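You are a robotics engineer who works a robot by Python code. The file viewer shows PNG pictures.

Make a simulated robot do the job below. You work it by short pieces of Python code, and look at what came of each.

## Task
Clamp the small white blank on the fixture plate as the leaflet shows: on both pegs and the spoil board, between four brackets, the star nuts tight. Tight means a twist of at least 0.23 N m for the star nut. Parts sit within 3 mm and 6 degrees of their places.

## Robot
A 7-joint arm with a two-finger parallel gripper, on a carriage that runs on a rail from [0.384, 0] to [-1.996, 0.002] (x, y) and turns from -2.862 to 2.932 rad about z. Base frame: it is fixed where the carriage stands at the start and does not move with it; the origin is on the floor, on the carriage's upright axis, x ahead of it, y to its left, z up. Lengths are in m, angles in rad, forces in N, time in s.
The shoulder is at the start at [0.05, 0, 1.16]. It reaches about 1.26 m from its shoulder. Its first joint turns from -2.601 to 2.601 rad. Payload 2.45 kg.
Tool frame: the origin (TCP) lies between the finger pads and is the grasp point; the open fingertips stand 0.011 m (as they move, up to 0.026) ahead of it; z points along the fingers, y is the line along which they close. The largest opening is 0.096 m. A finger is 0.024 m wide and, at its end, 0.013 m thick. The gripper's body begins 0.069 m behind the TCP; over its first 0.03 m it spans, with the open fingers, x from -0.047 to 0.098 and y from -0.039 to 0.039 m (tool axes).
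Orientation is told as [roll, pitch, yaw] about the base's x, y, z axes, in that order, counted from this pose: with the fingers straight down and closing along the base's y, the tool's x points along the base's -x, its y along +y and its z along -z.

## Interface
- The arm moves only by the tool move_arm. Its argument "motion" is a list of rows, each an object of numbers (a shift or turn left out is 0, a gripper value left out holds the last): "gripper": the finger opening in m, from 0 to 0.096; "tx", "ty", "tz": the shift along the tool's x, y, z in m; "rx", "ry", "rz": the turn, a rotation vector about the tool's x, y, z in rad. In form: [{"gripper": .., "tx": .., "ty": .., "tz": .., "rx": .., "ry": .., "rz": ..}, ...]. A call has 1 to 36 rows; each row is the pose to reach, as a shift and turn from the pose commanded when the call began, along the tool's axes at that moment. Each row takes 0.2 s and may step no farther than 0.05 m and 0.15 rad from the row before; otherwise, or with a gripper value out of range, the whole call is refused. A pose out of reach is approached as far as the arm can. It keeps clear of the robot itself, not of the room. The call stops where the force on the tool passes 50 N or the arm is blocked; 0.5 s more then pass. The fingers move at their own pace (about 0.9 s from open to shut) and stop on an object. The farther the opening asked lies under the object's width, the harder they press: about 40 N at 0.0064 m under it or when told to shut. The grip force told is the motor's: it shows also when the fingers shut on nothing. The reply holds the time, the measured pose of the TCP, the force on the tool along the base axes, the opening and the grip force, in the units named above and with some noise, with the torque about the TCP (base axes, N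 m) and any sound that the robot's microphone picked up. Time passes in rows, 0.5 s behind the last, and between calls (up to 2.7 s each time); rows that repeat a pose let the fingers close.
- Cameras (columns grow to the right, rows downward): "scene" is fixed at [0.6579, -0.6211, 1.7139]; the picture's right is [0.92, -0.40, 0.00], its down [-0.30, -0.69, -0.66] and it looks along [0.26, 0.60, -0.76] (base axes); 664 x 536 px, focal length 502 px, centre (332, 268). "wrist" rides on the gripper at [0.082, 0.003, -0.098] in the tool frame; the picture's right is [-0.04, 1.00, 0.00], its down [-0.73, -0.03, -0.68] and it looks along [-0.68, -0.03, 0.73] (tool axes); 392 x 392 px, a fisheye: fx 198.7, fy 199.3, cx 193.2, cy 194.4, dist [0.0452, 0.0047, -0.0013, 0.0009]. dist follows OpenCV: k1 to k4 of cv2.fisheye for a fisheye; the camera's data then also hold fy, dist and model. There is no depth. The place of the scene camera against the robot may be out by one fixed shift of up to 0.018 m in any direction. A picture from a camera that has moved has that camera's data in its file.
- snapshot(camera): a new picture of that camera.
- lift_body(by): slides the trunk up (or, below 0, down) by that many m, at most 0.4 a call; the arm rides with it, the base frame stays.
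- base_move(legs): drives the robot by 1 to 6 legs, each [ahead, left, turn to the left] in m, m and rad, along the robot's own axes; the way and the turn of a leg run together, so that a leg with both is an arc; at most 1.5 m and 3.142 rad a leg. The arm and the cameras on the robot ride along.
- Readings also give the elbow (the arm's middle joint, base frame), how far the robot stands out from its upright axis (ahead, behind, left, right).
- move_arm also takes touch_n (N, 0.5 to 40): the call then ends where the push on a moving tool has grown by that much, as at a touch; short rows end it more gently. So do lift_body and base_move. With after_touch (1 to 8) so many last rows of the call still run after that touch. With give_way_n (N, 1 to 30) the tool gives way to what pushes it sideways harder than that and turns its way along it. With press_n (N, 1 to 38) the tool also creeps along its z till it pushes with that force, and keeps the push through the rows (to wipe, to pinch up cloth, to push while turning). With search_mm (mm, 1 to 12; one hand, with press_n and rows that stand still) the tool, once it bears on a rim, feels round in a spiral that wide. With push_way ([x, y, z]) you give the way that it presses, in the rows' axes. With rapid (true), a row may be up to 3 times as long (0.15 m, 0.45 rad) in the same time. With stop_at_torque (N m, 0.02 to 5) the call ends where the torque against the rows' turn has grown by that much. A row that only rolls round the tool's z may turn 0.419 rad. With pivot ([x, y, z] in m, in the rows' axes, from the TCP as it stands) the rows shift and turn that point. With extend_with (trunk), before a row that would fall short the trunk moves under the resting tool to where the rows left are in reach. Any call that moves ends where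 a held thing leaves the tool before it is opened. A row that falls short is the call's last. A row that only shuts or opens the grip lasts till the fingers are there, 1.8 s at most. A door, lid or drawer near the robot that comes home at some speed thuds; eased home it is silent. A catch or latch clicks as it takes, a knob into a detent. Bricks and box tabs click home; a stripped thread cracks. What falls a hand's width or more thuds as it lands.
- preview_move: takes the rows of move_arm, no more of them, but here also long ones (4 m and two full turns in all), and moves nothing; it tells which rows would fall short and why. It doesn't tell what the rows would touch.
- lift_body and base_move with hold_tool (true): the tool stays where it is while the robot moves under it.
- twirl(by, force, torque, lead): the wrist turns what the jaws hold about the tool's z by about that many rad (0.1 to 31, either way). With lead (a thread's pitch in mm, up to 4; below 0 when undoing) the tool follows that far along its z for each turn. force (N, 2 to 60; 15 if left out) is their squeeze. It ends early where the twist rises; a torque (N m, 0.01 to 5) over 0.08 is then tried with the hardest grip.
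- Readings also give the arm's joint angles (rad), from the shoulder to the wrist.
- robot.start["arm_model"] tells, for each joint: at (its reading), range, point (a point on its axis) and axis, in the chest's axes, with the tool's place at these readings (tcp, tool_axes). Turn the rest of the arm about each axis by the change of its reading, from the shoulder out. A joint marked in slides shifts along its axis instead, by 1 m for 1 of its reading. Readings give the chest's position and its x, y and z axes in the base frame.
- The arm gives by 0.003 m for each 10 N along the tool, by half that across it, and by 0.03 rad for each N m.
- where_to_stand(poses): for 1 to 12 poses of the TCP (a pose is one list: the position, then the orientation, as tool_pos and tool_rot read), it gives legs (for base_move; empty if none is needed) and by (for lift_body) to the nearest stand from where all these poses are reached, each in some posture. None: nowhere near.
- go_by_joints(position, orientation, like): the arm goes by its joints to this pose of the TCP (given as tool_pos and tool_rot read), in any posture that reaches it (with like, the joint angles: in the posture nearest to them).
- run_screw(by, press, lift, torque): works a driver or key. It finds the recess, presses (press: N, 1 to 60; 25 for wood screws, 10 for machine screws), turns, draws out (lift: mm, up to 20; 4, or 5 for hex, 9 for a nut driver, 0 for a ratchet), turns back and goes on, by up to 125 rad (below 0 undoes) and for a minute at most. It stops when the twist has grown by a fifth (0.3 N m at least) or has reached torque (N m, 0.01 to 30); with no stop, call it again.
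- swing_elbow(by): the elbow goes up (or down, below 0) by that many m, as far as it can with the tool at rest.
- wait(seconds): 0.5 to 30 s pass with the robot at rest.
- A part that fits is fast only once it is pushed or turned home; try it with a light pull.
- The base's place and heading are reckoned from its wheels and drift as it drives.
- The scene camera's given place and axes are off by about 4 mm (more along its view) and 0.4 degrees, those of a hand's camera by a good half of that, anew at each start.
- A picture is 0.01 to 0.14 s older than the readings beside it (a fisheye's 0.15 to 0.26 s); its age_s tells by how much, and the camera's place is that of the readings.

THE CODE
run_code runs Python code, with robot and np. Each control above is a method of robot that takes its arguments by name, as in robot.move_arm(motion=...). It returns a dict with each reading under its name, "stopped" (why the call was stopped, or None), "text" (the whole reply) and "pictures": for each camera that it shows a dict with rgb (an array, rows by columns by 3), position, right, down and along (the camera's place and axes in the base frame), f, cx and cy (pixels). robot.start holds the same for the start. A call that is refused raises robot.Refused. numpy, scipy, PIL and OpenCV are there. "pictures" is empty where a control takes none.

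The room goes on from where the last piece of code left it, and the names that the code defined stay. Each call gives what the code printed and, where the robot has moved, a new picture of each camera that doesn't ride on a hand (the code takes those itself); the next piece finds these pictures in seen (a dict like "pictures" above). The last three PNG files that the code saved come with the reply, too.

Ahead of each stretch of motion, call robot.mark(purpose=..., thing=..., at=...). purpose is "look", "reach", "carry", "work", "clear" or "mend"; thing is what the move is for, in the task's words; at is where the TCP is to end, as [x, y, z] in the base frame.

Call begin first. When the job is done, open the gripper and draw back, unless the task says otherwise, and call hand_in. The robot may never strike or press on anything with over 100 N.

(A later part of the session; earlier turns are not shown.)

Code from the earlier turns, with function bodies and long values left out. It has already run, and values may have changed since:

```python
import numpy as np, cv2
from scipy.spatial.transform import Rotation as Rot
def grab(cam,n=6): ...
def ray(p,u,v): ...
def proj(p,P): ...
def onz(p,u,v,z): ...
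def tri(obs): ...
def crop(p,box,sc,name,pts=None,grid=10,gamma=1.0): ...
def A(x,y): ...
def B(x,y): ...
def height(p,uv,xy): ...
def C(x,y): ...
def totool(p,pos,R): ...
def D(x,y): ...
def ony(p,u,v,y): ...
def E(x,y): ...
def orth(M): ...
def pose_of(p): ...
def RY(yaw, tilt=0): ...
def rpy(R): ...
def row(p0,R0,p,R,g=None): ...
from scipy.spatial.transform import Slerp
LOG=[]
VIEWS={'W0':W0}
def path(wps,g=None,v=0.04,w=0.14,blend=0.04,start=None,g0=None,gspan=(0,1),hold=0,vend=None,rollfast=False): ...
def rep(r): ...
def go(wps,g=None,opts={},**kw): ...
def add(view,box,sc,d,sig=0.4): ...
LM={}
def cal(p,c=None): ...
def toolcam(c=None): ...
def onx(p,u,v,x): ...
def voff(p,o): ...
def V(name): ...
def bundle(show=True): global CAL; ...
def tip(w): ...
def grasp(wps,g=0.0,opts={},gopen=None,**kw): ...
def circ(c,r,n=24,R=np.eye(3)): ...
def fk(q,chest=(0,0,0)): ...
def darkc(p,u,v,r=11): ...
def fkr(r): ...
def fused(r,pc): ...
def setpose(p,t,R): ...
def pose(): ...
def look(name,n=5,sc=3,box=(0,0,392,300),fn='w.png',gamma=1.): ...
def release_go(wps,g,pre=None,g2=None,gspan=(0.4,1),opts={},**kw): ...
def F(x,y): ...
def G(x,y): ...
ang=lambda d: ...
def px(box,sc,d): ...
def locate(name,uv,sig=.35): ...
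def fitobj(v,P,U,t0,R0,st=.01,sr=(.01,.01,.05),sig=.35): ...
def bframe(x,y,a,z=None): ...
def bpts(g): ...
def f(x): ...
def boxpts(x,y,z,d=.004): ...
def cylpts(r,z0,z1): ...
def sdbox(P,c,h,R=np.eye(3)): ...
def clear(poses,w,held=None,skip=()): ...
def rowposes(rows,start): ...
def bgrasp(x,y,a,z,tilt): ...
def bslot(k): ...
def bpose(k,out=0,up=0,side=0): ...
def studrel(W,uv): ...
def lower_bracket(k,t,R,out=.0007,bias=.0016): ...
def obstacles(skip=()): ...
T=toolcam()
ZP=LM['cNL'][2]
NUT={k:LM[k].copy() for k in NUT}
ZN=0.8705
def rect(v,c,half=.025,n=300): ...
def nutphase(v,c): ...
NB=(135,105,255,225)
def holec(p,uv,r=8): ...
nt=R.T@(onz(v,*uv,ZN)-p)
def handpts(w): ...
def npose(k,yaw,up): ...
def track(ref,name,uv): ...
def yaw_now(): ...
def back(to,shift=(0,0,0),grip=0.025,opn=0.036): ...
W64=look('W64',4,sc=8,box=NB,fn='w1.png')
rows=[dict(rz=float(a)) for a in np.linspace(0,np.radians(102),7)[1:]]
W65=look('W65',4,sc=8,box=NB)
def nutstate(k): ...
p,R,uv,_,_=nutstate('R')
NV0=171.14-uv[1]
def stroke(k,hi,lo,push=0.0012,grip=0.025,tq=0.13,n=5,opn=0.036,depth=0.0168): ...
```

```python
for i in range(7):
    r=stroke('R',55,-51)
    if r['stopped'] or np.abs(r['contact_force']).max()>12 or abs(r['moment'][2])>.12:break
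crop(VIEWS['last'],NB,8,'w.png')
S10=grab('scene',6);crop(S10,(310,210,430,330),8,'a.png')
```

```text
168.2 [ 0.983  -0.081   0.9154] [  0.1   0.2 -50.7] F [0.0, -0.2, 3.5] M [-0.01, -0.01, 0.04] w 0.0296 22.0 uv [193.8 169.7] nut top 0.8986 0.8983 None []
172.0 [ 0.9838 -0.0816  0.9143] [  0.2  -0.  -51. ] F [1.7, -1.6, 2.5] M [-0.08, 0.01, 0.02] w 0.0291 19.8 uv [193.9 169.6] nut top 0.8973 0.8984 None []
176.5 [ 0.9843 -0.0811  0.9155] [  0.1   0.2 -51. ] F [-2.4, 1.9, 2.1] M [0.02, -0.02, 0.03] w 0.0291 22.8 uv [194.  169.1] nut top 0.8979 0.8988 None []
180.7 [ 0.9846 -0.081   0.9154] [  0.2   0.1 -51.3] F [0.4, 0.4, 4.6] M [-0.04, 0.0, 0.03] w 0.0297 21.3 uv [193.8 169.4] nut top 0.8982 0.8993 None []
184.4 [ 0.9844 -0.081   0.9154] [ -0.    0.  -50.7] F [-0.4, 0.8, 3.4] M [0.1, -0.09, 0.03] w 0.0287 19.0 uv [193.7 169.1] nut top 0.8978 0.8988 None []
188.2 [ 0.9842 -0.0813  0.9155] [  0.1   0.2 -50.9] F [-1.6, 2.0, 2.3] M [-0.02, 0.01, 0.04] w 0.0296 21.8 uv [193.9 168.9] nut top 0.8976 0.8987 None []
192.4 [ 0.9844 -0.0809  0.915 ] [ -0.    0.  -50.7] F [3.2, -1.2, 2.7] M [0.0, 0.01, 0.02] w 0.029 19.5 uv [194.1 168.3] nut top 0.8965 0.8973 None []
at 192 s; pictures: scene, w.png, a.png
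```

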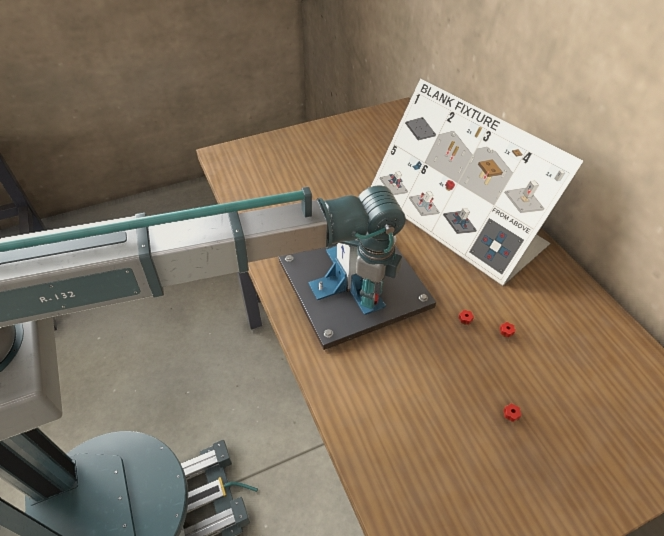

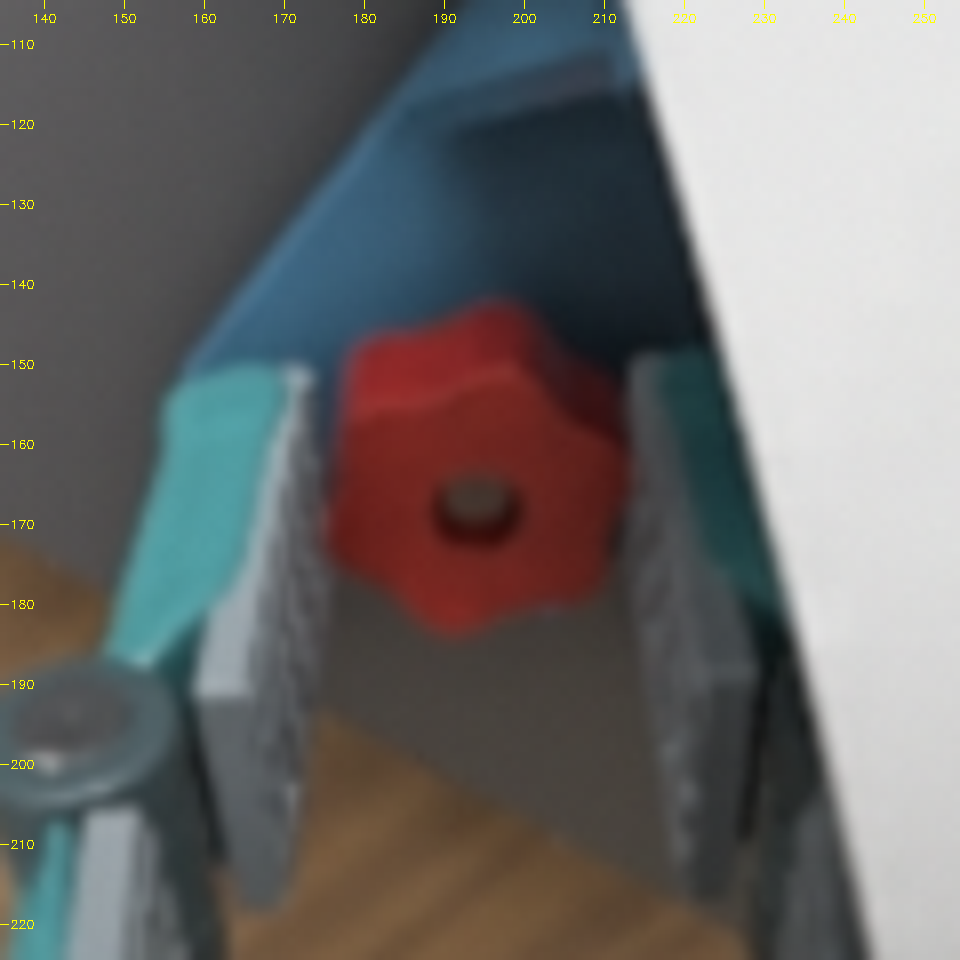

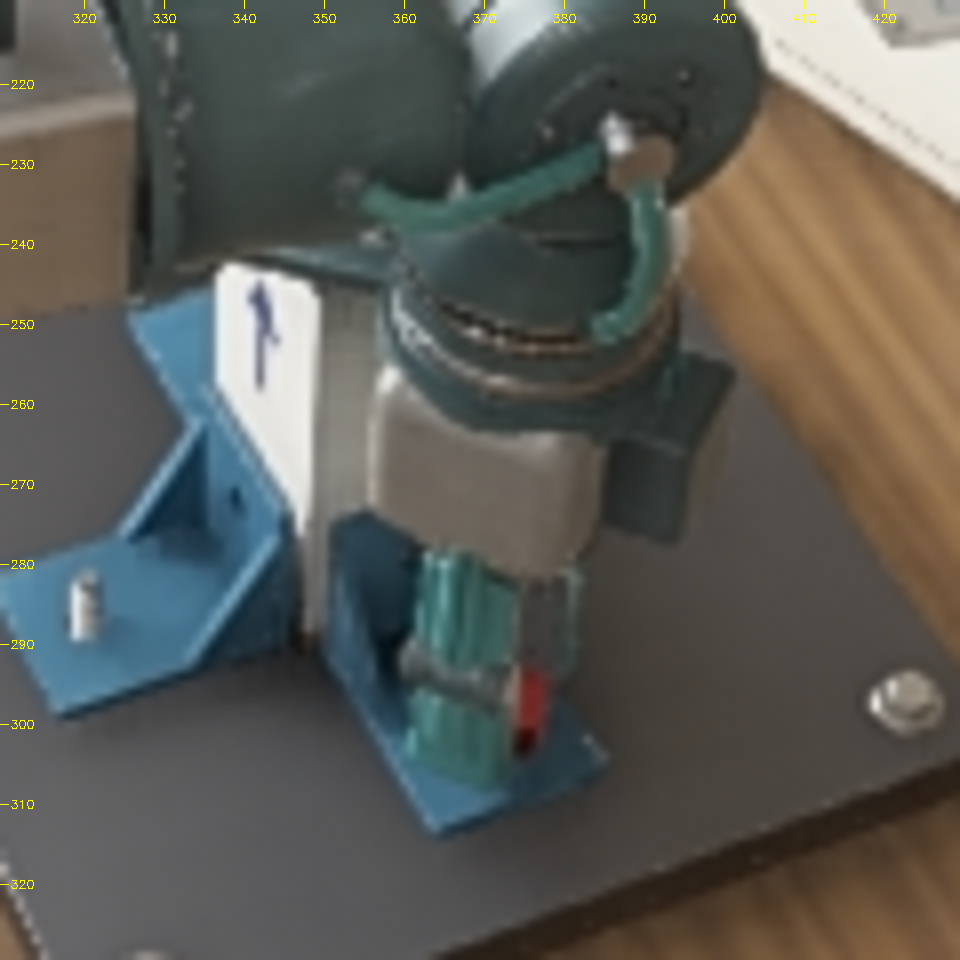

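```python
for i in range(12):
    r=stroke('R',55,-50,push=0.0008,depth=0.0162)
    if r['stopped'] or np.abs(r['contact_force']).max()>12 or abs(r['moment'][2])>.12:break
crop(VIEWS['last'],NB,8,'w.png')
print(r['text'])
```

```text
197.1 [ 0.9849 -0.0808  0.9127] [ -0.   -0.1 -50.2] F [3.7, -2.5, 0.2] M [-0.01, 0.02, 0.02] w 0.0295 22.5 uv [193.9 169. ] nut top 0.8950 0.8961 None []
201.2 [ 0.9836 -0.081   0.9116] [  0.2   0.1 -50.2] F [0.8, -1.4, 0.0] M [-0.02, -0.01, 0.01] w 0.0283 19.1 uv [193.7 169.8] nut top 0.8948 0.8950 None []
205.8 [ 0.9841 -0.0809  0.9106] [ -0.2   0.1 -30.8] F [0.0, 0.4, 0.5] M [-0.07, 0.02, -0.09] w 0.0283 20.4 uv [194.3 170.4] nut top 0.8947 0.8953 stopped in row 12: the torque grew by the amount asked; the commanded pose is now the measured one []
clock: 205.8
tool_pos: [0.9836, -0.0802, 0.9117]
tool_rot: [-0.004, 0.004, -0.539]
contact_force: [0.0, 0.4, 0.5]
moment: [-0.07, 0.02, -0.09]
width: 0.0283
gripper_force: 20.4
joint angles: [0.115, 1.524, 0.115, 0.117, -0.002, -1.527, 0.421]
elbow: [0.8852, -0.0703, 1.1329]
joints allow a turn about the tool's z of: [2.618, -3.316]
trunk travel left (down, up): [-0.665, 0.045]
robot x, y, heading: [0.2471, -0.0022, -0.0]
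stands out: [0.786, 2.454, 0.299, 0.218]
chest position: [0.2481, 0.0004, 1.1596]
chest axes: [[1.0, -0.0015, 0.0], [0.0015, 1.0, -0.0001], [0.0, 0.0001, 1.0]]
stopped in row 12: the torque grew by the amount asked; the commanded pose is now the measured one
at 206 s; pictures: scene, w.png
```

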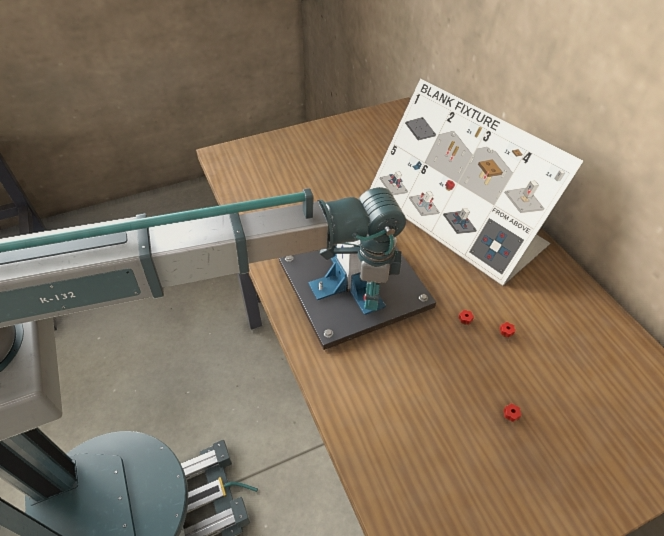

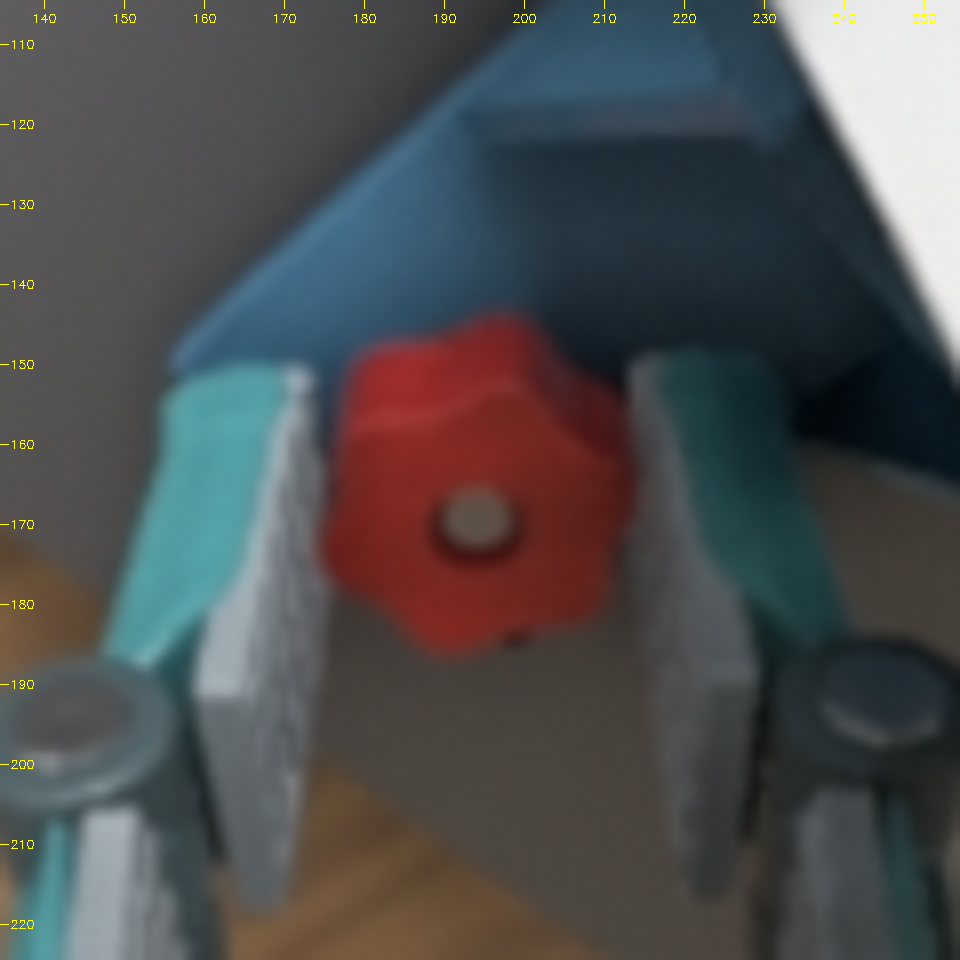

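```python
def phase_tool():
    w=grab('wrist',3);p,R=fused(LOG[-1],pose_of(w));setpose(w,p,R);VIEWS['last']=w
    im=w['rgbf'];return im
def relrot(a,b,uv):
    # rotation of the nut in the hand between two pictures, from its far outline
    c=onx(T,*uv,0.0);from scipy.ndimage import map_coordinates
    A_=np.radians(np.arange(125,236));rr=np.linspace(.011,.017,13);out=[]
    for im in(a,b):
        red=np.clip(((im[...,0]-im[...,1])/(im.sum(2)+1)-.1)/.25,0,1)
        P=c+np.stack([np.outer(np.cos(A_),rr),np.outer(np.sin(A_),rr),np.zeros((len(A_),13))],-1).reshape(-1,3);q=proj(T,P)
        s=map_coordinates(red,[q[:,1],q[:,0]],order=1).reshape(len(A_),13).sum(1)
        M=np.stack([np.ones_like(A_),np.cos(6*A_),np.sin(6*A_),np.sin(A_),np.cos(A_)],1);k=np.linalg.lstsq(M,s,rcond=None)[0];out.append(np.degrees(np.arctan2(k[2],k[1]))/6)
    return round((out[1]-out[0]+30)%60-30,1)
i0=phase_tool()
r=rep(robot.move_arm(motion=[{'gripper':0.0}]+[{'rz':0.02*(i+1)} for i in range(4)],stop_at_torque=0.5))
i1=phase_tool();print('slip',relrot(i0,i1,(194.3,170.4)))
crop(VIEWS['last'],NB,8,'w.png')
```

```text
pos [ 0.9851 -0.0807  0.9104] rpy [ -0.14   0.31 -33.28] {'clock': 207.5, 'contact_force': [-2.7, 1.1, 0.0], 'moment': [-0.24, 0.14, 0.13], 'width': 0.0283, 'gripper_force': 38.9} stop: None ['joint angles: [0.115, 1.524, 0.117, 0.117, 0.0, -1.529, 0.464]', "joints allow a turn about the tool's z of: [2.443, -3.491]"]
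slip 0.3
at 208 s; pictures: scene, w.png
```

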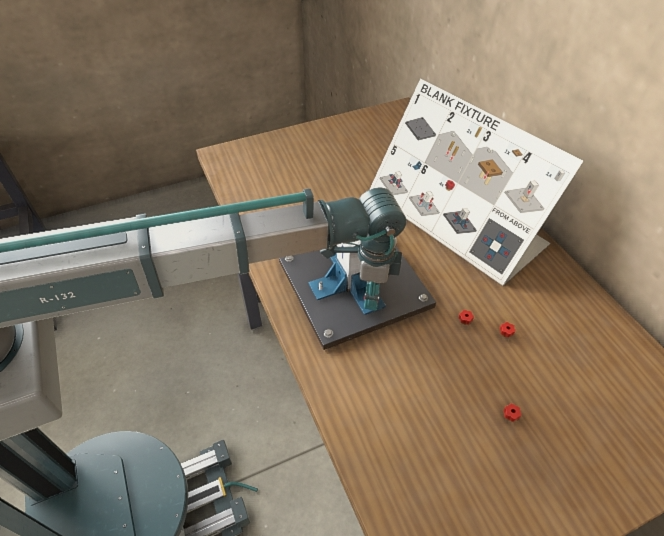

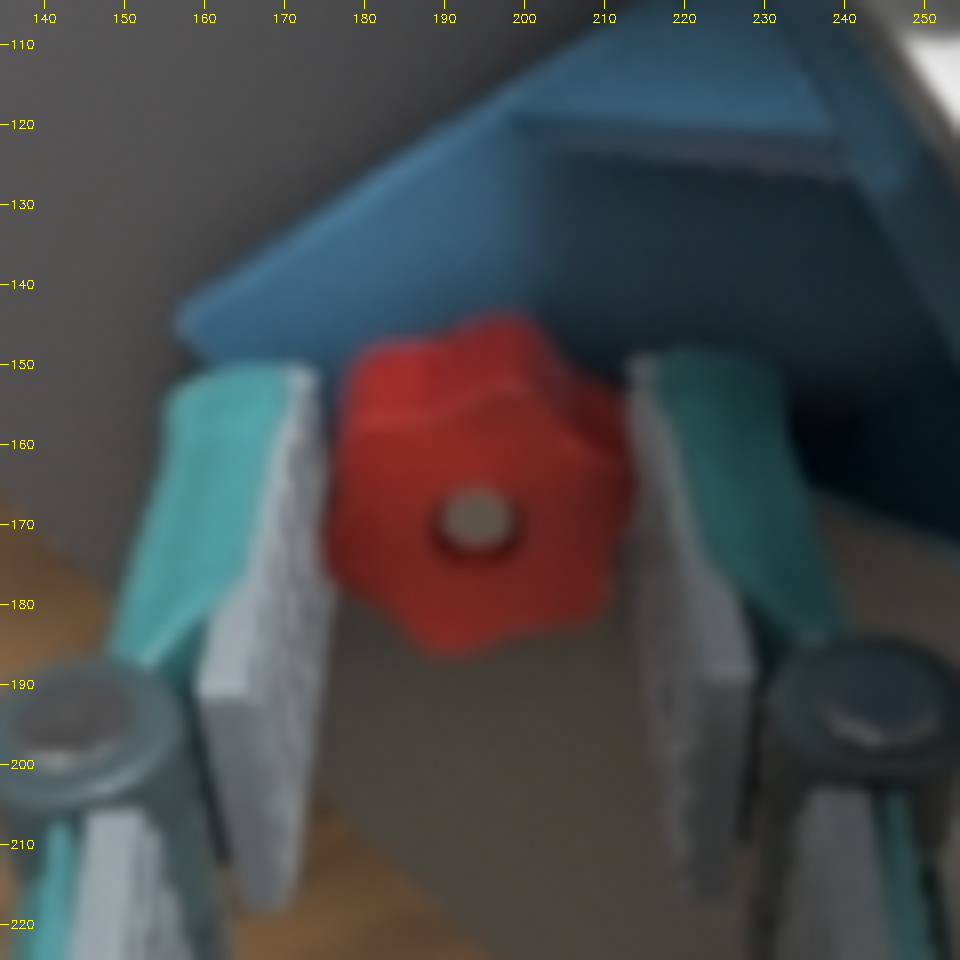

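```python
r=rep(robot.move_arm(motion=[{'rz':0.05*(i+1)} for i in range(5)]+[{'rz':0.25}],stop_at_torque=0.4))
i2=phase_tool();print('slip',relrot(i1,i2,(194.3,170.4)))
crop(VIEWS['last'],NB,8,'w.png')
```

```text
pos [ 0.9847 -0.0819  0.9105] rpy [ -0.25   0.29 -47.3 ] {'clock': 209.0, 'contact_force': [0.2, -1.3, -0.7], 'moment': [0.11, -0.15, 0.32], 'width': 0.0283, 'gripper_force': 38.6} stop: None ['joint angles: [0.117, 1.524, 0.117, 0.117, 0.0, -1.531, 0.707]', "joints allow a turn about the tool's z of: [2.269, -3.665]"]
slip -0.3
at 209 s; pictures: scene, w.png
```

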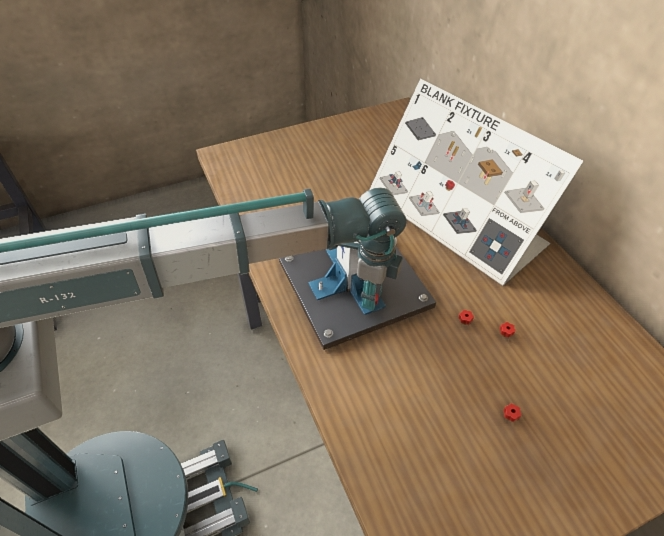

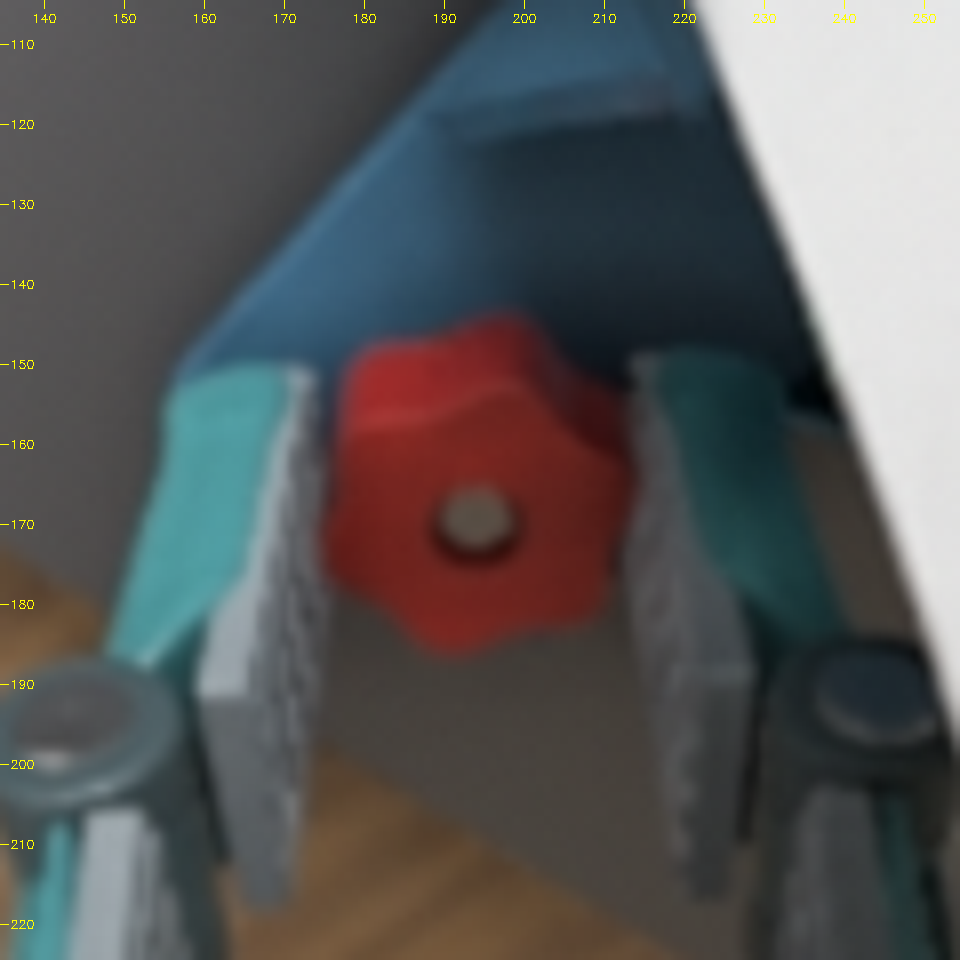

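```python
r=rep(robot.move_arm(motion=[{'rz':0.025},{'rz':0.05},{'rz':0.05}]))
i3=phase_tool();print('slip',relrot(i2,i3,(194.3,170.4)))
```

```text
pos [ 0.9846 -0.081   0.9103] rpy [ -0.29   0.33 -49.94] {'clock': 209.8, 'contact_force': [-1.3, -2.1, -0.8], 'moment': [0.0, 0.07, 0.42], 'width': 0.0287, 'gripper_force': 38.5} stop: None ['joint angles: [0.115, 1.524, 0.117, 0.117, 0.0, -1.531, 0.754]', "joints allow a turn about the tool's z of: [2.094, -3.665]"]
slip -0.0
at 210 s; pictures: scene
```

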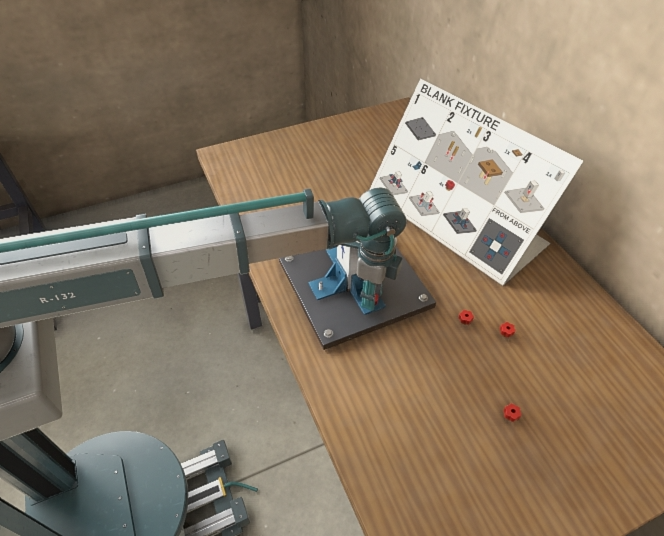

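```python
OUT=dict(N=np.array([-1.,0,0]),F=np.array([1.,0,0]),L=np.array([0,1.,0]),R=np.array([0,-1.,0]))
def let_go(k,thing):
    p,R=pose();q=p+OUT[k]*.012+[0,0,.05]
    robot.mark(purpose='clear',thing=thing,at=list(map(float,q)))
    release_go([(p+[0,0,.02],None),(q,None)],0.036,v=0.025,blend=.008)
def pick_nut(n,yaw,thing,via):
    global nt
    sc=grab('scene',2);c=NUT[n];uv=proj(V('S'),c)[0];print('scene colour at nut',sc['rgb'][int(uv[1])+4,int(uv[0])])
    robot.mark(purpose='reach',thing=thing,at=[float(c[0]),float(c[1]),0.8875])
    wps=via+[([c[0],c[1],0.94],RY(yaw)),([c[0],c[1],0.910],None)]
    st=pose();rows=path(wps,0.040,hold=1,start=st,blend=.04,gspan=(.4,1));cc=clear(rowposes(rows,st),.04,skip=(n,));print(len(rows),cc)
    assert cc[0][1]>8
    rep(robot.move_arm(motion=rows))
    w=look('pre'+n,4,sc=6,box=NB,fn='w1.png');v=cal(w);uv=holec(w,proj(v,c)[0]);c2=onz(v,*uv,ZN);print('nut at',c2,c2-c)
    assert np.linalg.norm(c2-c)<.005 and w['rgb'][int(uv[1])+9,int(uv[0])][0]>2*int(w['rgb'][int(uv[1])+9,int(uv[0])][1])
    grasp([([c2[0],c2[1],0.9],RY(yaw)),([c2[0],c2[1],0.8875],None)],v=0.012,blend=0)
    w=look('got'+n,6,sc=6,box=NB,fn='a.png');p,R=pose_of(w);v=cal(w);uv=holec(w,proj(v,c2)[0],9);nt=R.T@(onz(v,*uv,ZN)-p);print(uv,'nut top in tool',nt)
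def carry_nut(n,k,yaw,thing,via):
    p,R=pose();h=npose(k,yaw,.008)
    robot.mark(purpose='carry',thing=thing,at=list(map(float,npose(k,yaw,-.014)[0])))
    wps=[(p+[-.002,0.002,.068],None)]+via+[(h[0]+OUT[k]*.014+[0,0,.018],h[1]),h]
    st=pose();rows=path(wps,None,hold=2,start=st,blend=.04,v=.035);cc=clear(rowposes(rows,st)[1:],.03,skip=(n,));print(len(rows),cc)
    assert cc[0][1]>5
    rep(robot.move_arm(motion=rows))
    return look('hov'+n,6,sc=4,box=(30,30,360,270))
let_go('R','first star nut');NUT['nut1']=LM['studR']+[0,0,.001]
pick_nut('nut2',-39,'second star nut',[])
carry_nut('nut2','F',-40,'second star nut',[([1.10,-0.07,0.96],RY(-40))]);
```

```text
pos [ 0.9835 -0.0931  0.9599] rpy [ -0.23   0.3  -51.03] {'clock': 211.7, 'contact_force': [-0.5, -0.2, -0.6], 'moment': [-0.02, -0.01, 0.0], 'width': 0.0356, 'gripper_force': 0.0} stop: None ['joint angles: [0.133, 1.595, 0.117, 0.117, 0.0, -1.602, 0.756]', "joints allow a turn about the tool's z of: [2.269, -3.665]"]
scene colour at nut [182  63  54]
9 [('b3u', 32.5, 0), ('blank', 33.1, 0), ('b3g10', 33.6, 0), ('table', 34.6, 7), ('b3g11', 38.3, 0)]
pos [ 1.1533 -0.1864  0.9114] rpy [ -0.01  -0.05 -38.77] {'clock': 214.0, 'contact_force': [-0.3, -1.0, 0.0], 'moment': [0.01, 0.03, 0.02], 'width': 0.0394, 'gripper_force': 0.0} stop: None ['joint angles: [0.213, 1.534, 0.208, 0.208, 0.0, -1.534, 0.463]', "joints allow a turn about the tool's z of: [2.443, -3.316]"]
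nut at [ 1.1515 -0.1866  0.8705] [-0.0012  0.0006  0.0005]
pos [ 1.152  -0.1882  0.8881] rpy [ -0.07  -0.06 -39.28] {'clock': 216.1, 'contact_force': [0.3, -0.3, 0.7], 'moment': [-0.04, -0.03, 0.02], 'width': 0.0295, 'gripper_force': 40.2} stop: None ['mean force: [0.04, -0.02, 0.17]', 'joint angles: [0.215, 1.508, 0.208, 0.208, -0.002, -1.508, 0.469]', "joints allow a turn about the tool's z of: [2.443, -3.316]"]
(np.float64(194.11261690588313), np.float64(168.9965372359925)) nut top in tool [ 0.0001 -0.0004  0.0176]
12 [('blank', 9.7, 8), ('b1g-10', 13.5, 8), ('b1g-11', 14.9, 8), ('b1u', 15.1, 8), ('b1g-12', 22.5, 8)]
pos [1.0627 0.0002 0.9392] rpy [  0.5    0.02 -39.77] {'clock': 218.7, 'contact_force': [0.2, -0.7, -0.5], 'moment': [0.02, 0.0, -0.02], 'width': 0.0295, 'gripper_force': 40.0} stop: None ['mean force: [-0.09, 0.26, -0.35]', 'joint angles: [0.0, 1.566, 0.152, 0.152, 0.007, -1.56, 0.693]', "joints allow a turn about the tool's z of: [2.269, -3.665]"]
at 219 s; pictures: scene, w1.png, a.png, w.png
```

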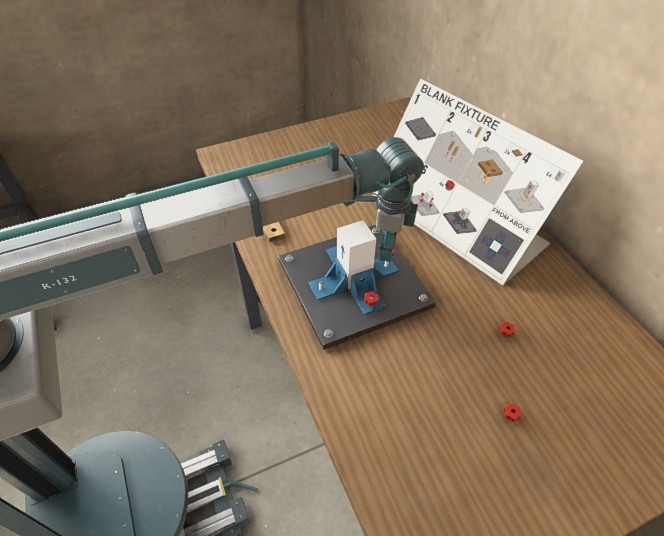

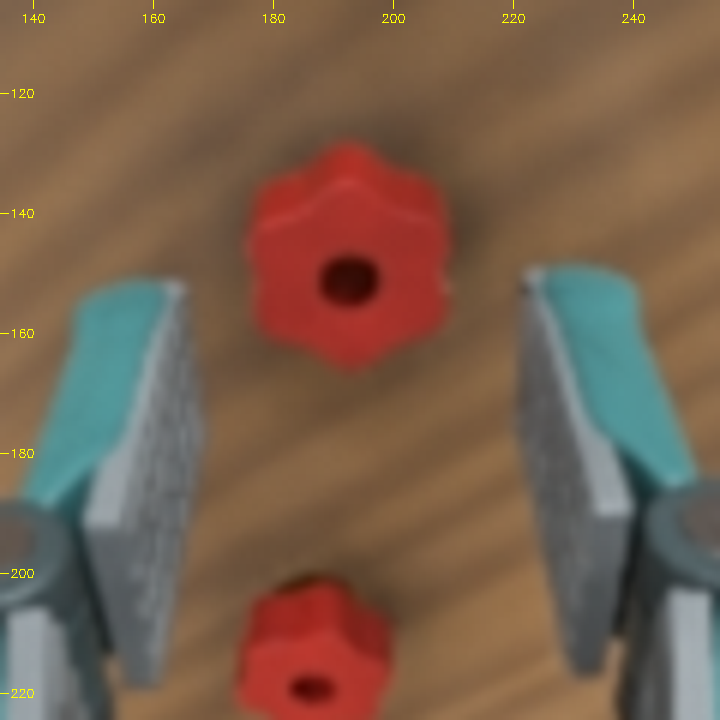

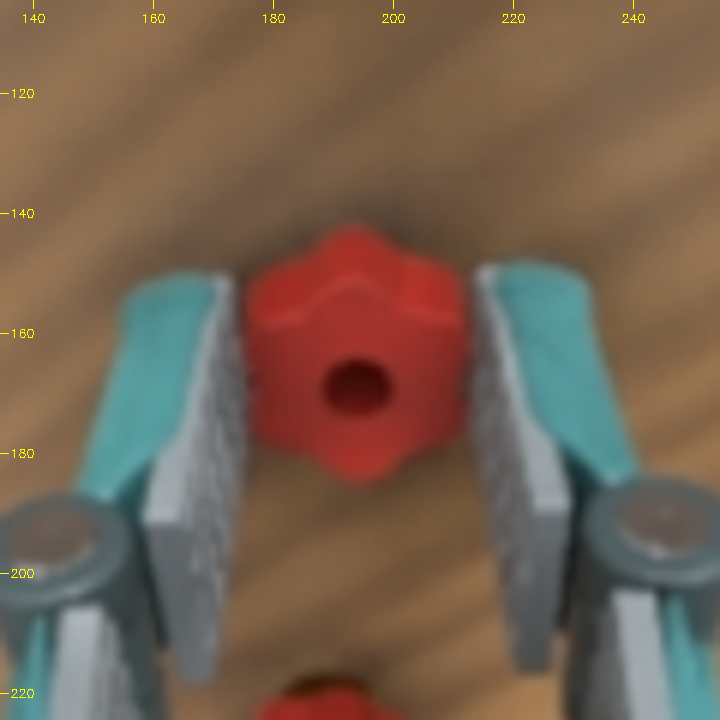

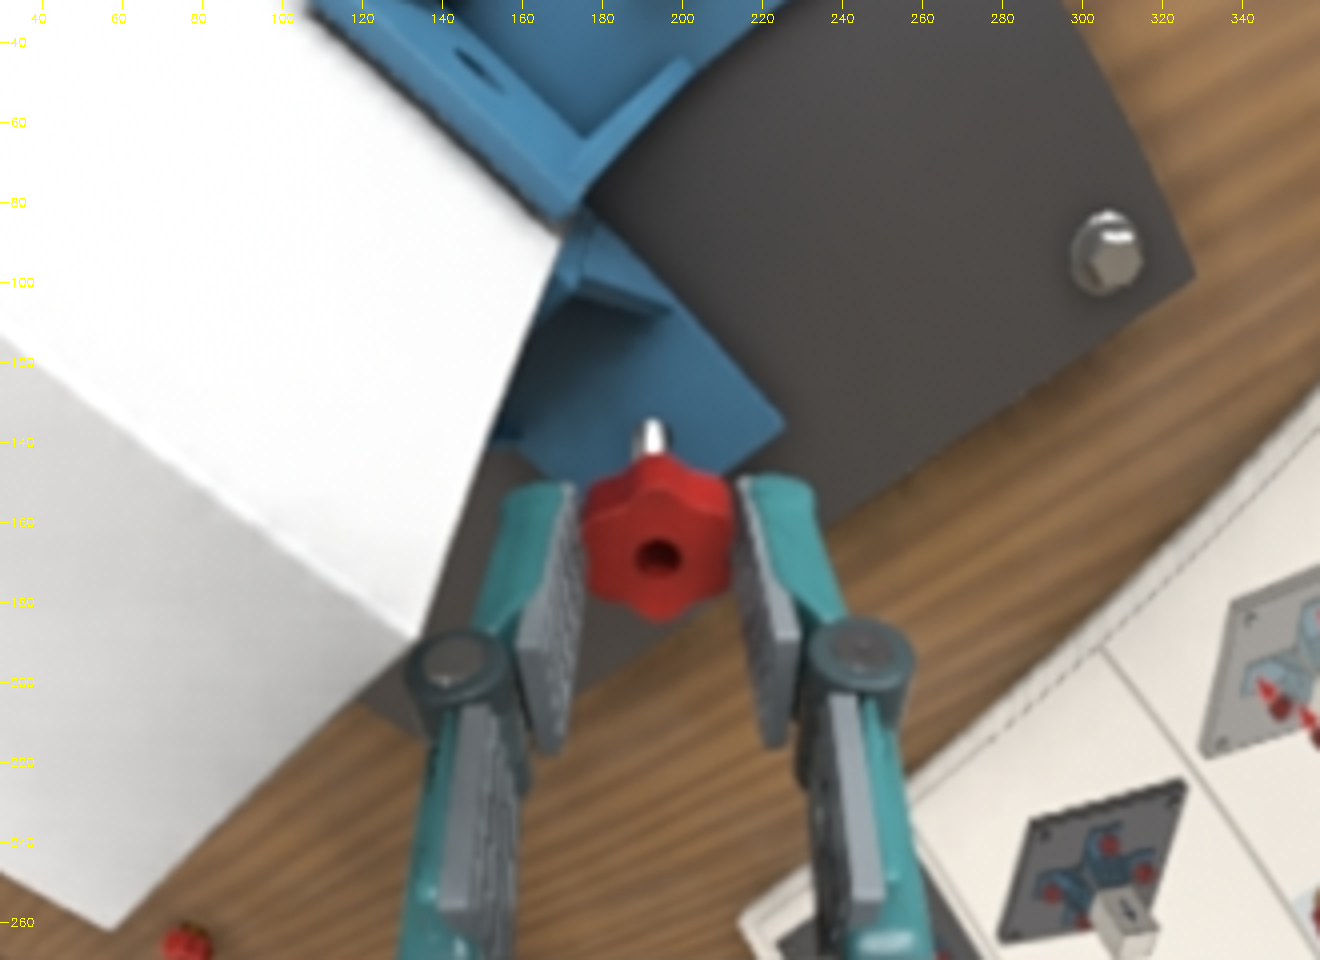

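```python
for k in 'NFLR':LM['base'+k]=np.r_[LM['stud'+k][:2],ZP+.004]
def set_on(k,name,uv,yaw):
    t,R=locate(name,uv);nb=t+R@(nt+[0,0,.02]);print('nut bottom off',LM['stud'+k]-nb);H=nb[2]-LM['stud'+k][2]
    R2=Slerp([0,1],Rot.from_matrix([R,RY(yaw)]))(0.7).as_matrix();q=LM['stud'+k]-R2@(nt+[0,0,.02])
    rows=[row(t,R,q+[0,0,z],R2) for z in [max(.003,H-.003),.003]+list(np.arange(.001,-.021,-.003))]
    rep(robot.move_arm(motion=rows,touch_n=4));dep=q[2]-pose()[0][2];print('onto stud by',dep);return dep
uF=px((30,30),4,dict(boltFL=(1118,262),cFL=(1198,275),baseF=(652,435)))
dep=set_on('F','hovnut2',uF,-40)
W66=look('W66',6,sc=4,box=(30,30,360,270))
```

```text
locate [ 1.0635 -0.0001  0.9402] [  0.49  -0.01 -39.73] shift mm [ 0.8 -0.3  0.9] res [-0.3 -0.5  0.3  0.2  0.2  0.4]
nut bottom off [-0.0002 -0.0008 -0.0092]
pos [ 1.0624 -0.0004  0.9311] rpy [ -0.01  -0.11 -39.77] {'clock': 220.1, 'contact_force': [0.7, 0.7, 0.6], 'moment': [0.03, -0.06, 0.0], 'width': 0.0295, 'gripper_force': 40.5} stop: stopped in row 5: the force on the tool changed by as much as was asked; the commanded pose now lies on the row's line, as far along as the tool got ['joint angles: [-0.002, 1.555, 0.152, 0.152, -0.002, -1.553, 0.695]', "joints allow a turn about the tool's z of: [2.269, -3.665]", "stopped in row 5: the force on the tool changed by as much as was asked; the commanded pose now lies on the row's line, as far along as the tool got"]
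onto stud by -0.0001438152728044928
at 220 s; pictures: scene, w.png
```

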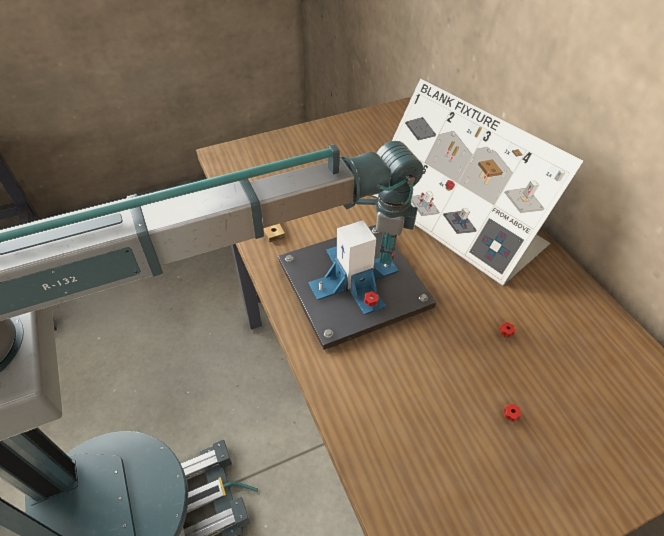

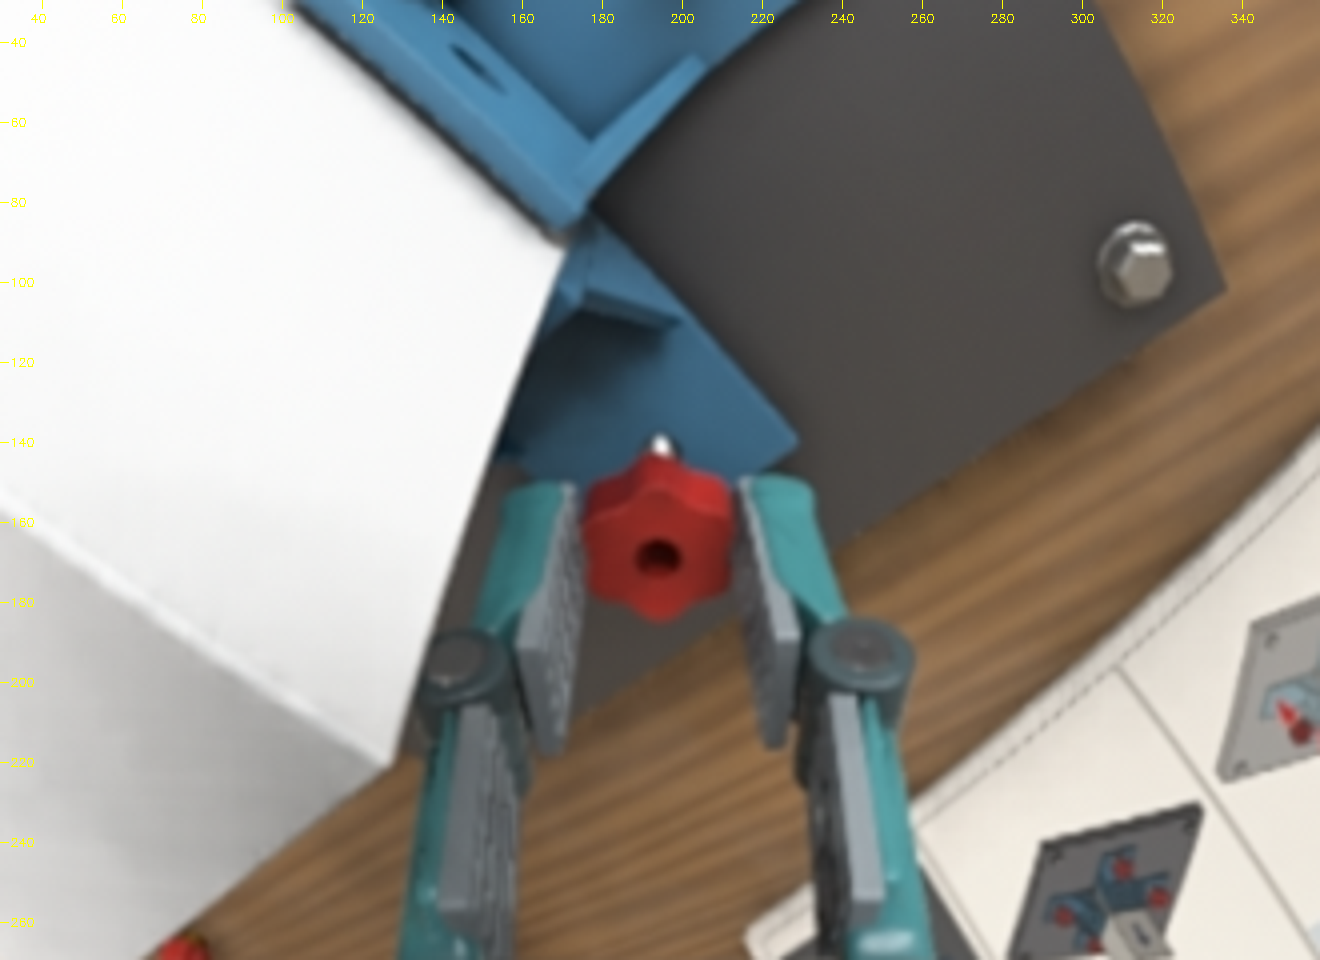

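```python
def start_nut(k,name,uv,thing,deg=100):
    t,R=locate(name,uv);nb=t+R@(nt+[0,0,.02]);e=LM['stud'+k]-nb;print('off',e);e[2]=0;dl=R.T@e
    s=LM['stud'+k];robot.mark(purpose='work',thing=thing,at=[float(s[0]),float(s[1]),0.9105])
    b=dict(tx=float(dl[0]),ty=float(dl[1]))
    rows=[b]+[dict(b,rz=float(a)) for a in np.linspace(0,np.radians(deg),10)[1:]]
    rep(robot.move_arm(motion=rows+[rows[-1]]*2,press_n=5,pivot=[float(nt[0]),0,0]))
    print('onto stud by',s[2]+nt[2]+.02-pose()[0][2])
start_nut('F','W66',px((30,30),4,dict(boltFL=(1147,275),cFL=(1229,289),baseF=(661,451))),'second star nut')
W67=look('W67',4,sc=4,box=(30,30,360,270))
```

```text
locate [ 1.0627 -0.0013  0.9314] [ -0.04  -0.14 -39.73] shift mm [ 0.4 -0.9  0.3] res [-0.2 -0.5  0.   0.2  0.2  0.5]
off [ 0.0007  0.0007 -0.0005]
pos [ 1.0633 -0.0004  0.9285] rpy [   0.27   -0.18 -139.9 ] {'clock': 222.8, 'contact_force': [0.3, -1.1, 0.6], 'moment': [-0.08, 0.04, 0.03], 'width': 0.0295, 'gripper_force': 39.7} stop: None ['mean force: [0.03, -1.04, -0.04]', 'joint angles: [-0.003, 1.552, 0.152, 0.154, -0.005, -1.552, 2.443]', "joints allow a turn about the tool's z of: [0.524, -5.411]"]
onto stud by 0.002468244089806948
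at 223 s; pictures: scene, w.png
```

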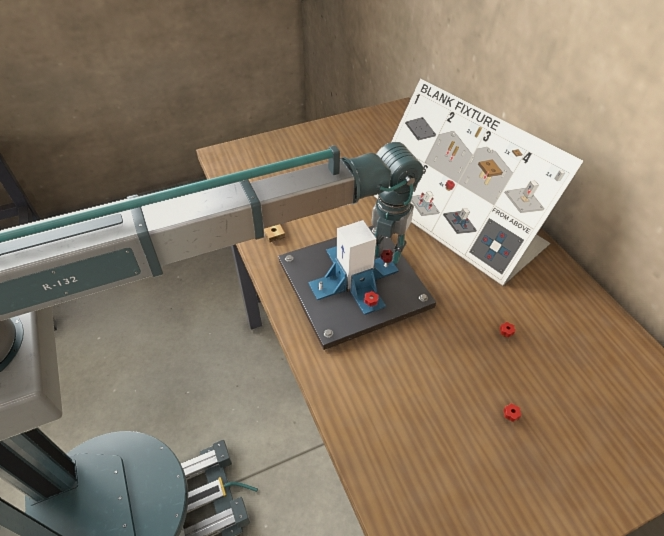

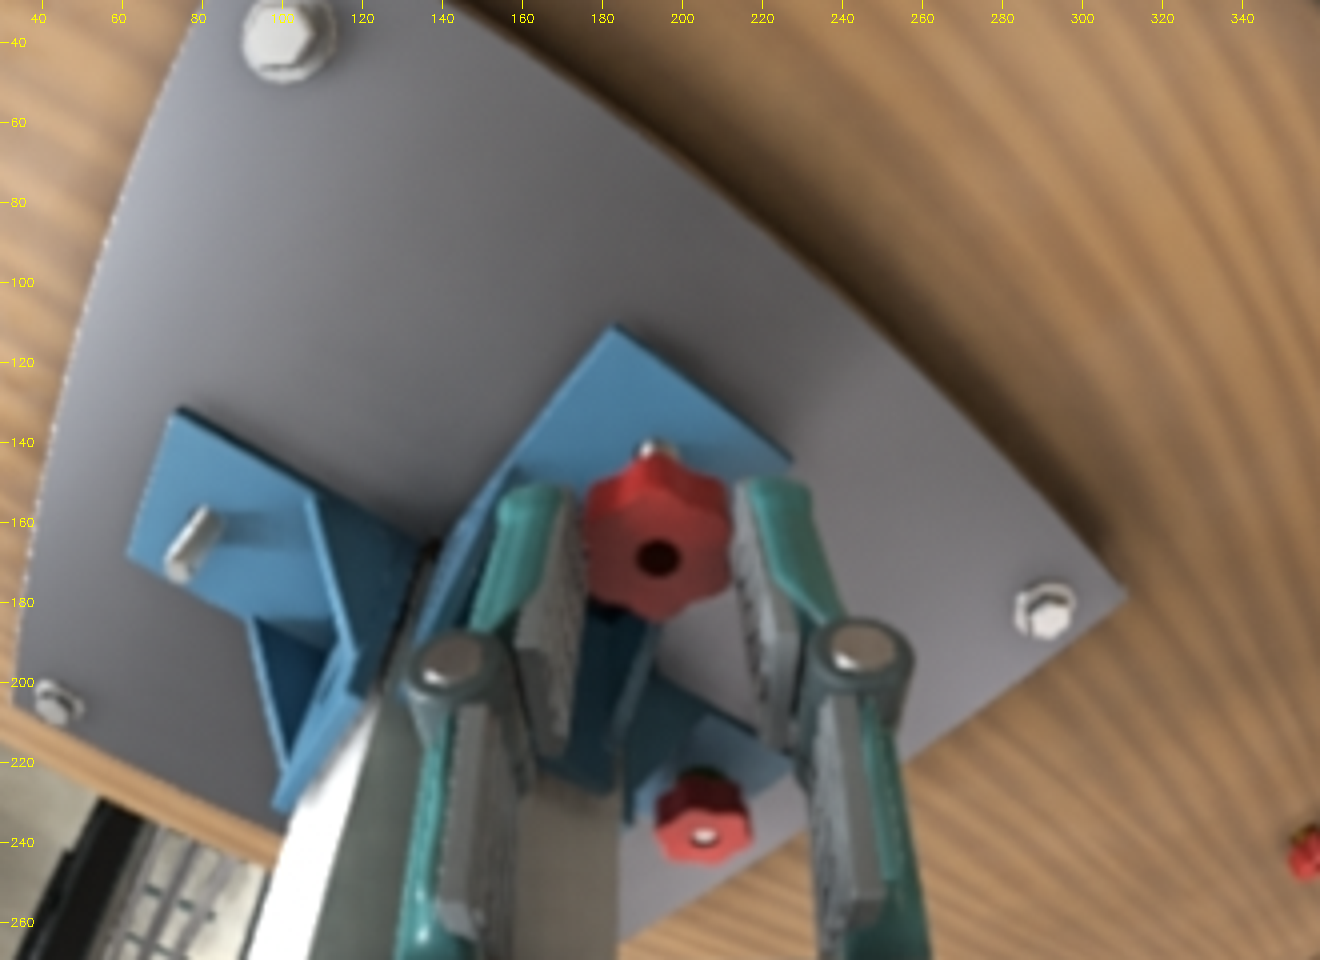

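```python
def slide_on(k):
    p,R=pose();s=LM['stud'+k];left=p[2]-(s[2]+nt[2]+.02-.014)
    rep(robot.move_arm(motion=[row(p,R,p-[0,0,z],R) for z in np.arange(.002,left+.007,.003)],touch_n=6));d=s[2]+nt[2]+.02-pose()[0][2];print('onto stud by',d);return d
slide_on('F')
```

```text
pos [ 1.0624 -0.0008  0.9177] rpy [   0.39   -0.18 -140.05] {'clock': 224.7, 'contact_force': [1.1, -4.4, 0.3], 'moment': [0.0, -0.02, 0.01], 'width': 0.0295, 'gripper_force': 40.0} stop: stopped in row 6: the force on the tool changed by as much as was asked; the commanded pose now lies on the row's line, as far along as the tool got ['joint angles: [-0.003, 1.538, 0.152, 0.152, -0.007, -1.536, 2.445]', "joints allow a turn about the tool's z of: [0.524, -5.411]", "stopped in row 6: the force on the tool changed by as much as was asked; the commanded pose now lies on the row's line, as far along as the tool got"]
onto stud by 0.01320242027604368
at 225 s; pictures: scene
```

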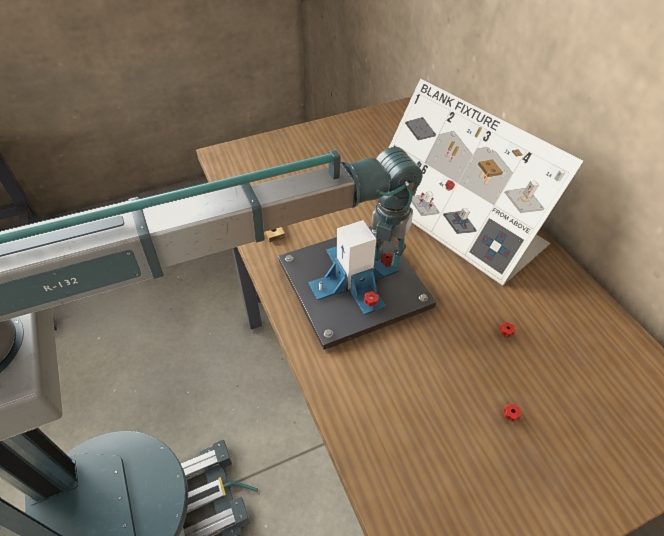

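```python
def run_down(k,hi,lo,n,first=False):
    for i in range(n):
        r=stroke(k,hi,lo,push=0.002 if (first and i==0) else 0.001,depth=0.0162)
        p=pose()[0]
        if r['stopped'] or np.abs(r['contact_force']).max()>12 or abs(r['moment'][2])>.11 or np.linalg.norm(p[:2]-LM['stud'+k][:2])>.003:
            print('ended after',i+1);break
    crop(VIEWS['last'],NB,6,'w.png')
run_down('F',-39,-144,7,True)
```

```text
228.3 [ 1.0642 -0.0011  0.9162] [   0.2    0.2 -144.1] F [2.8, 1.1, 4.4] M [0.02, -0.02, 0.03] w 0.0289 18.7 uv [193.5 169.7] nut top 0.8994 0.8983 None []
232.1 [ 1.0654 -0.0003  0.9159] [  -0.1    0.3 -144. ] F [4.1, 0.8, 2.7] M [0.05, -0.02, 0.05] w 0.0296 22.3 uv [193.8 171.2] nut top 0.9009 0.8977 None []
235.7 [ 1.0645 -0.0005  0.9158] [   0.1   -0.  -143.9] F [0.7, -3.7, 1.0] M [-0.05, -0.03, 0.03] w 0.029 19.4 uv [193.9 170. ] nut top 0.8994 0.8975 None []
240.4 [ 1.0641 -0.0007  0.9151] [  -0.    -0.1 -143.9] F [-0.1, 0.1, 0.5] M [0.03, -0.01, 0.03] w 0.0296 23.1 uv [193.9 169.6] nut top 0.8981 0.8969 None []
244.5 [ 1.0645 -0.0007  0.9138] [   0.2    0.1 -144.2] F [0.2, -0.5, 2.5] M [-0.03, 0.0, 0.02] w 0.029 19.2 uv [194.  170.3] nut top 0.8977 0.8959 None []
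248.3 [ 1.0638 -0.0014  0.9148] [  -0.2   -0.2 -143.6] F [-1.4, -2.6, 1.8] M [-0.05, 0.0, 0.0] w 0.0299 22.5 uv [193.7 169.2] nut top 0.8974 0.8971 None []
252.2 [ 1.0642 -0.0007  0.9133] [   0.    -0.1 -144.4] F [0.7, -0.7, 2.5] M [0.01, -0.01, 0.03] w 0.0291 18.8 uv [194.1 169.4] nut top 0.8961 0.8947 None []
at 252 s; pictures: scene, w.png
```

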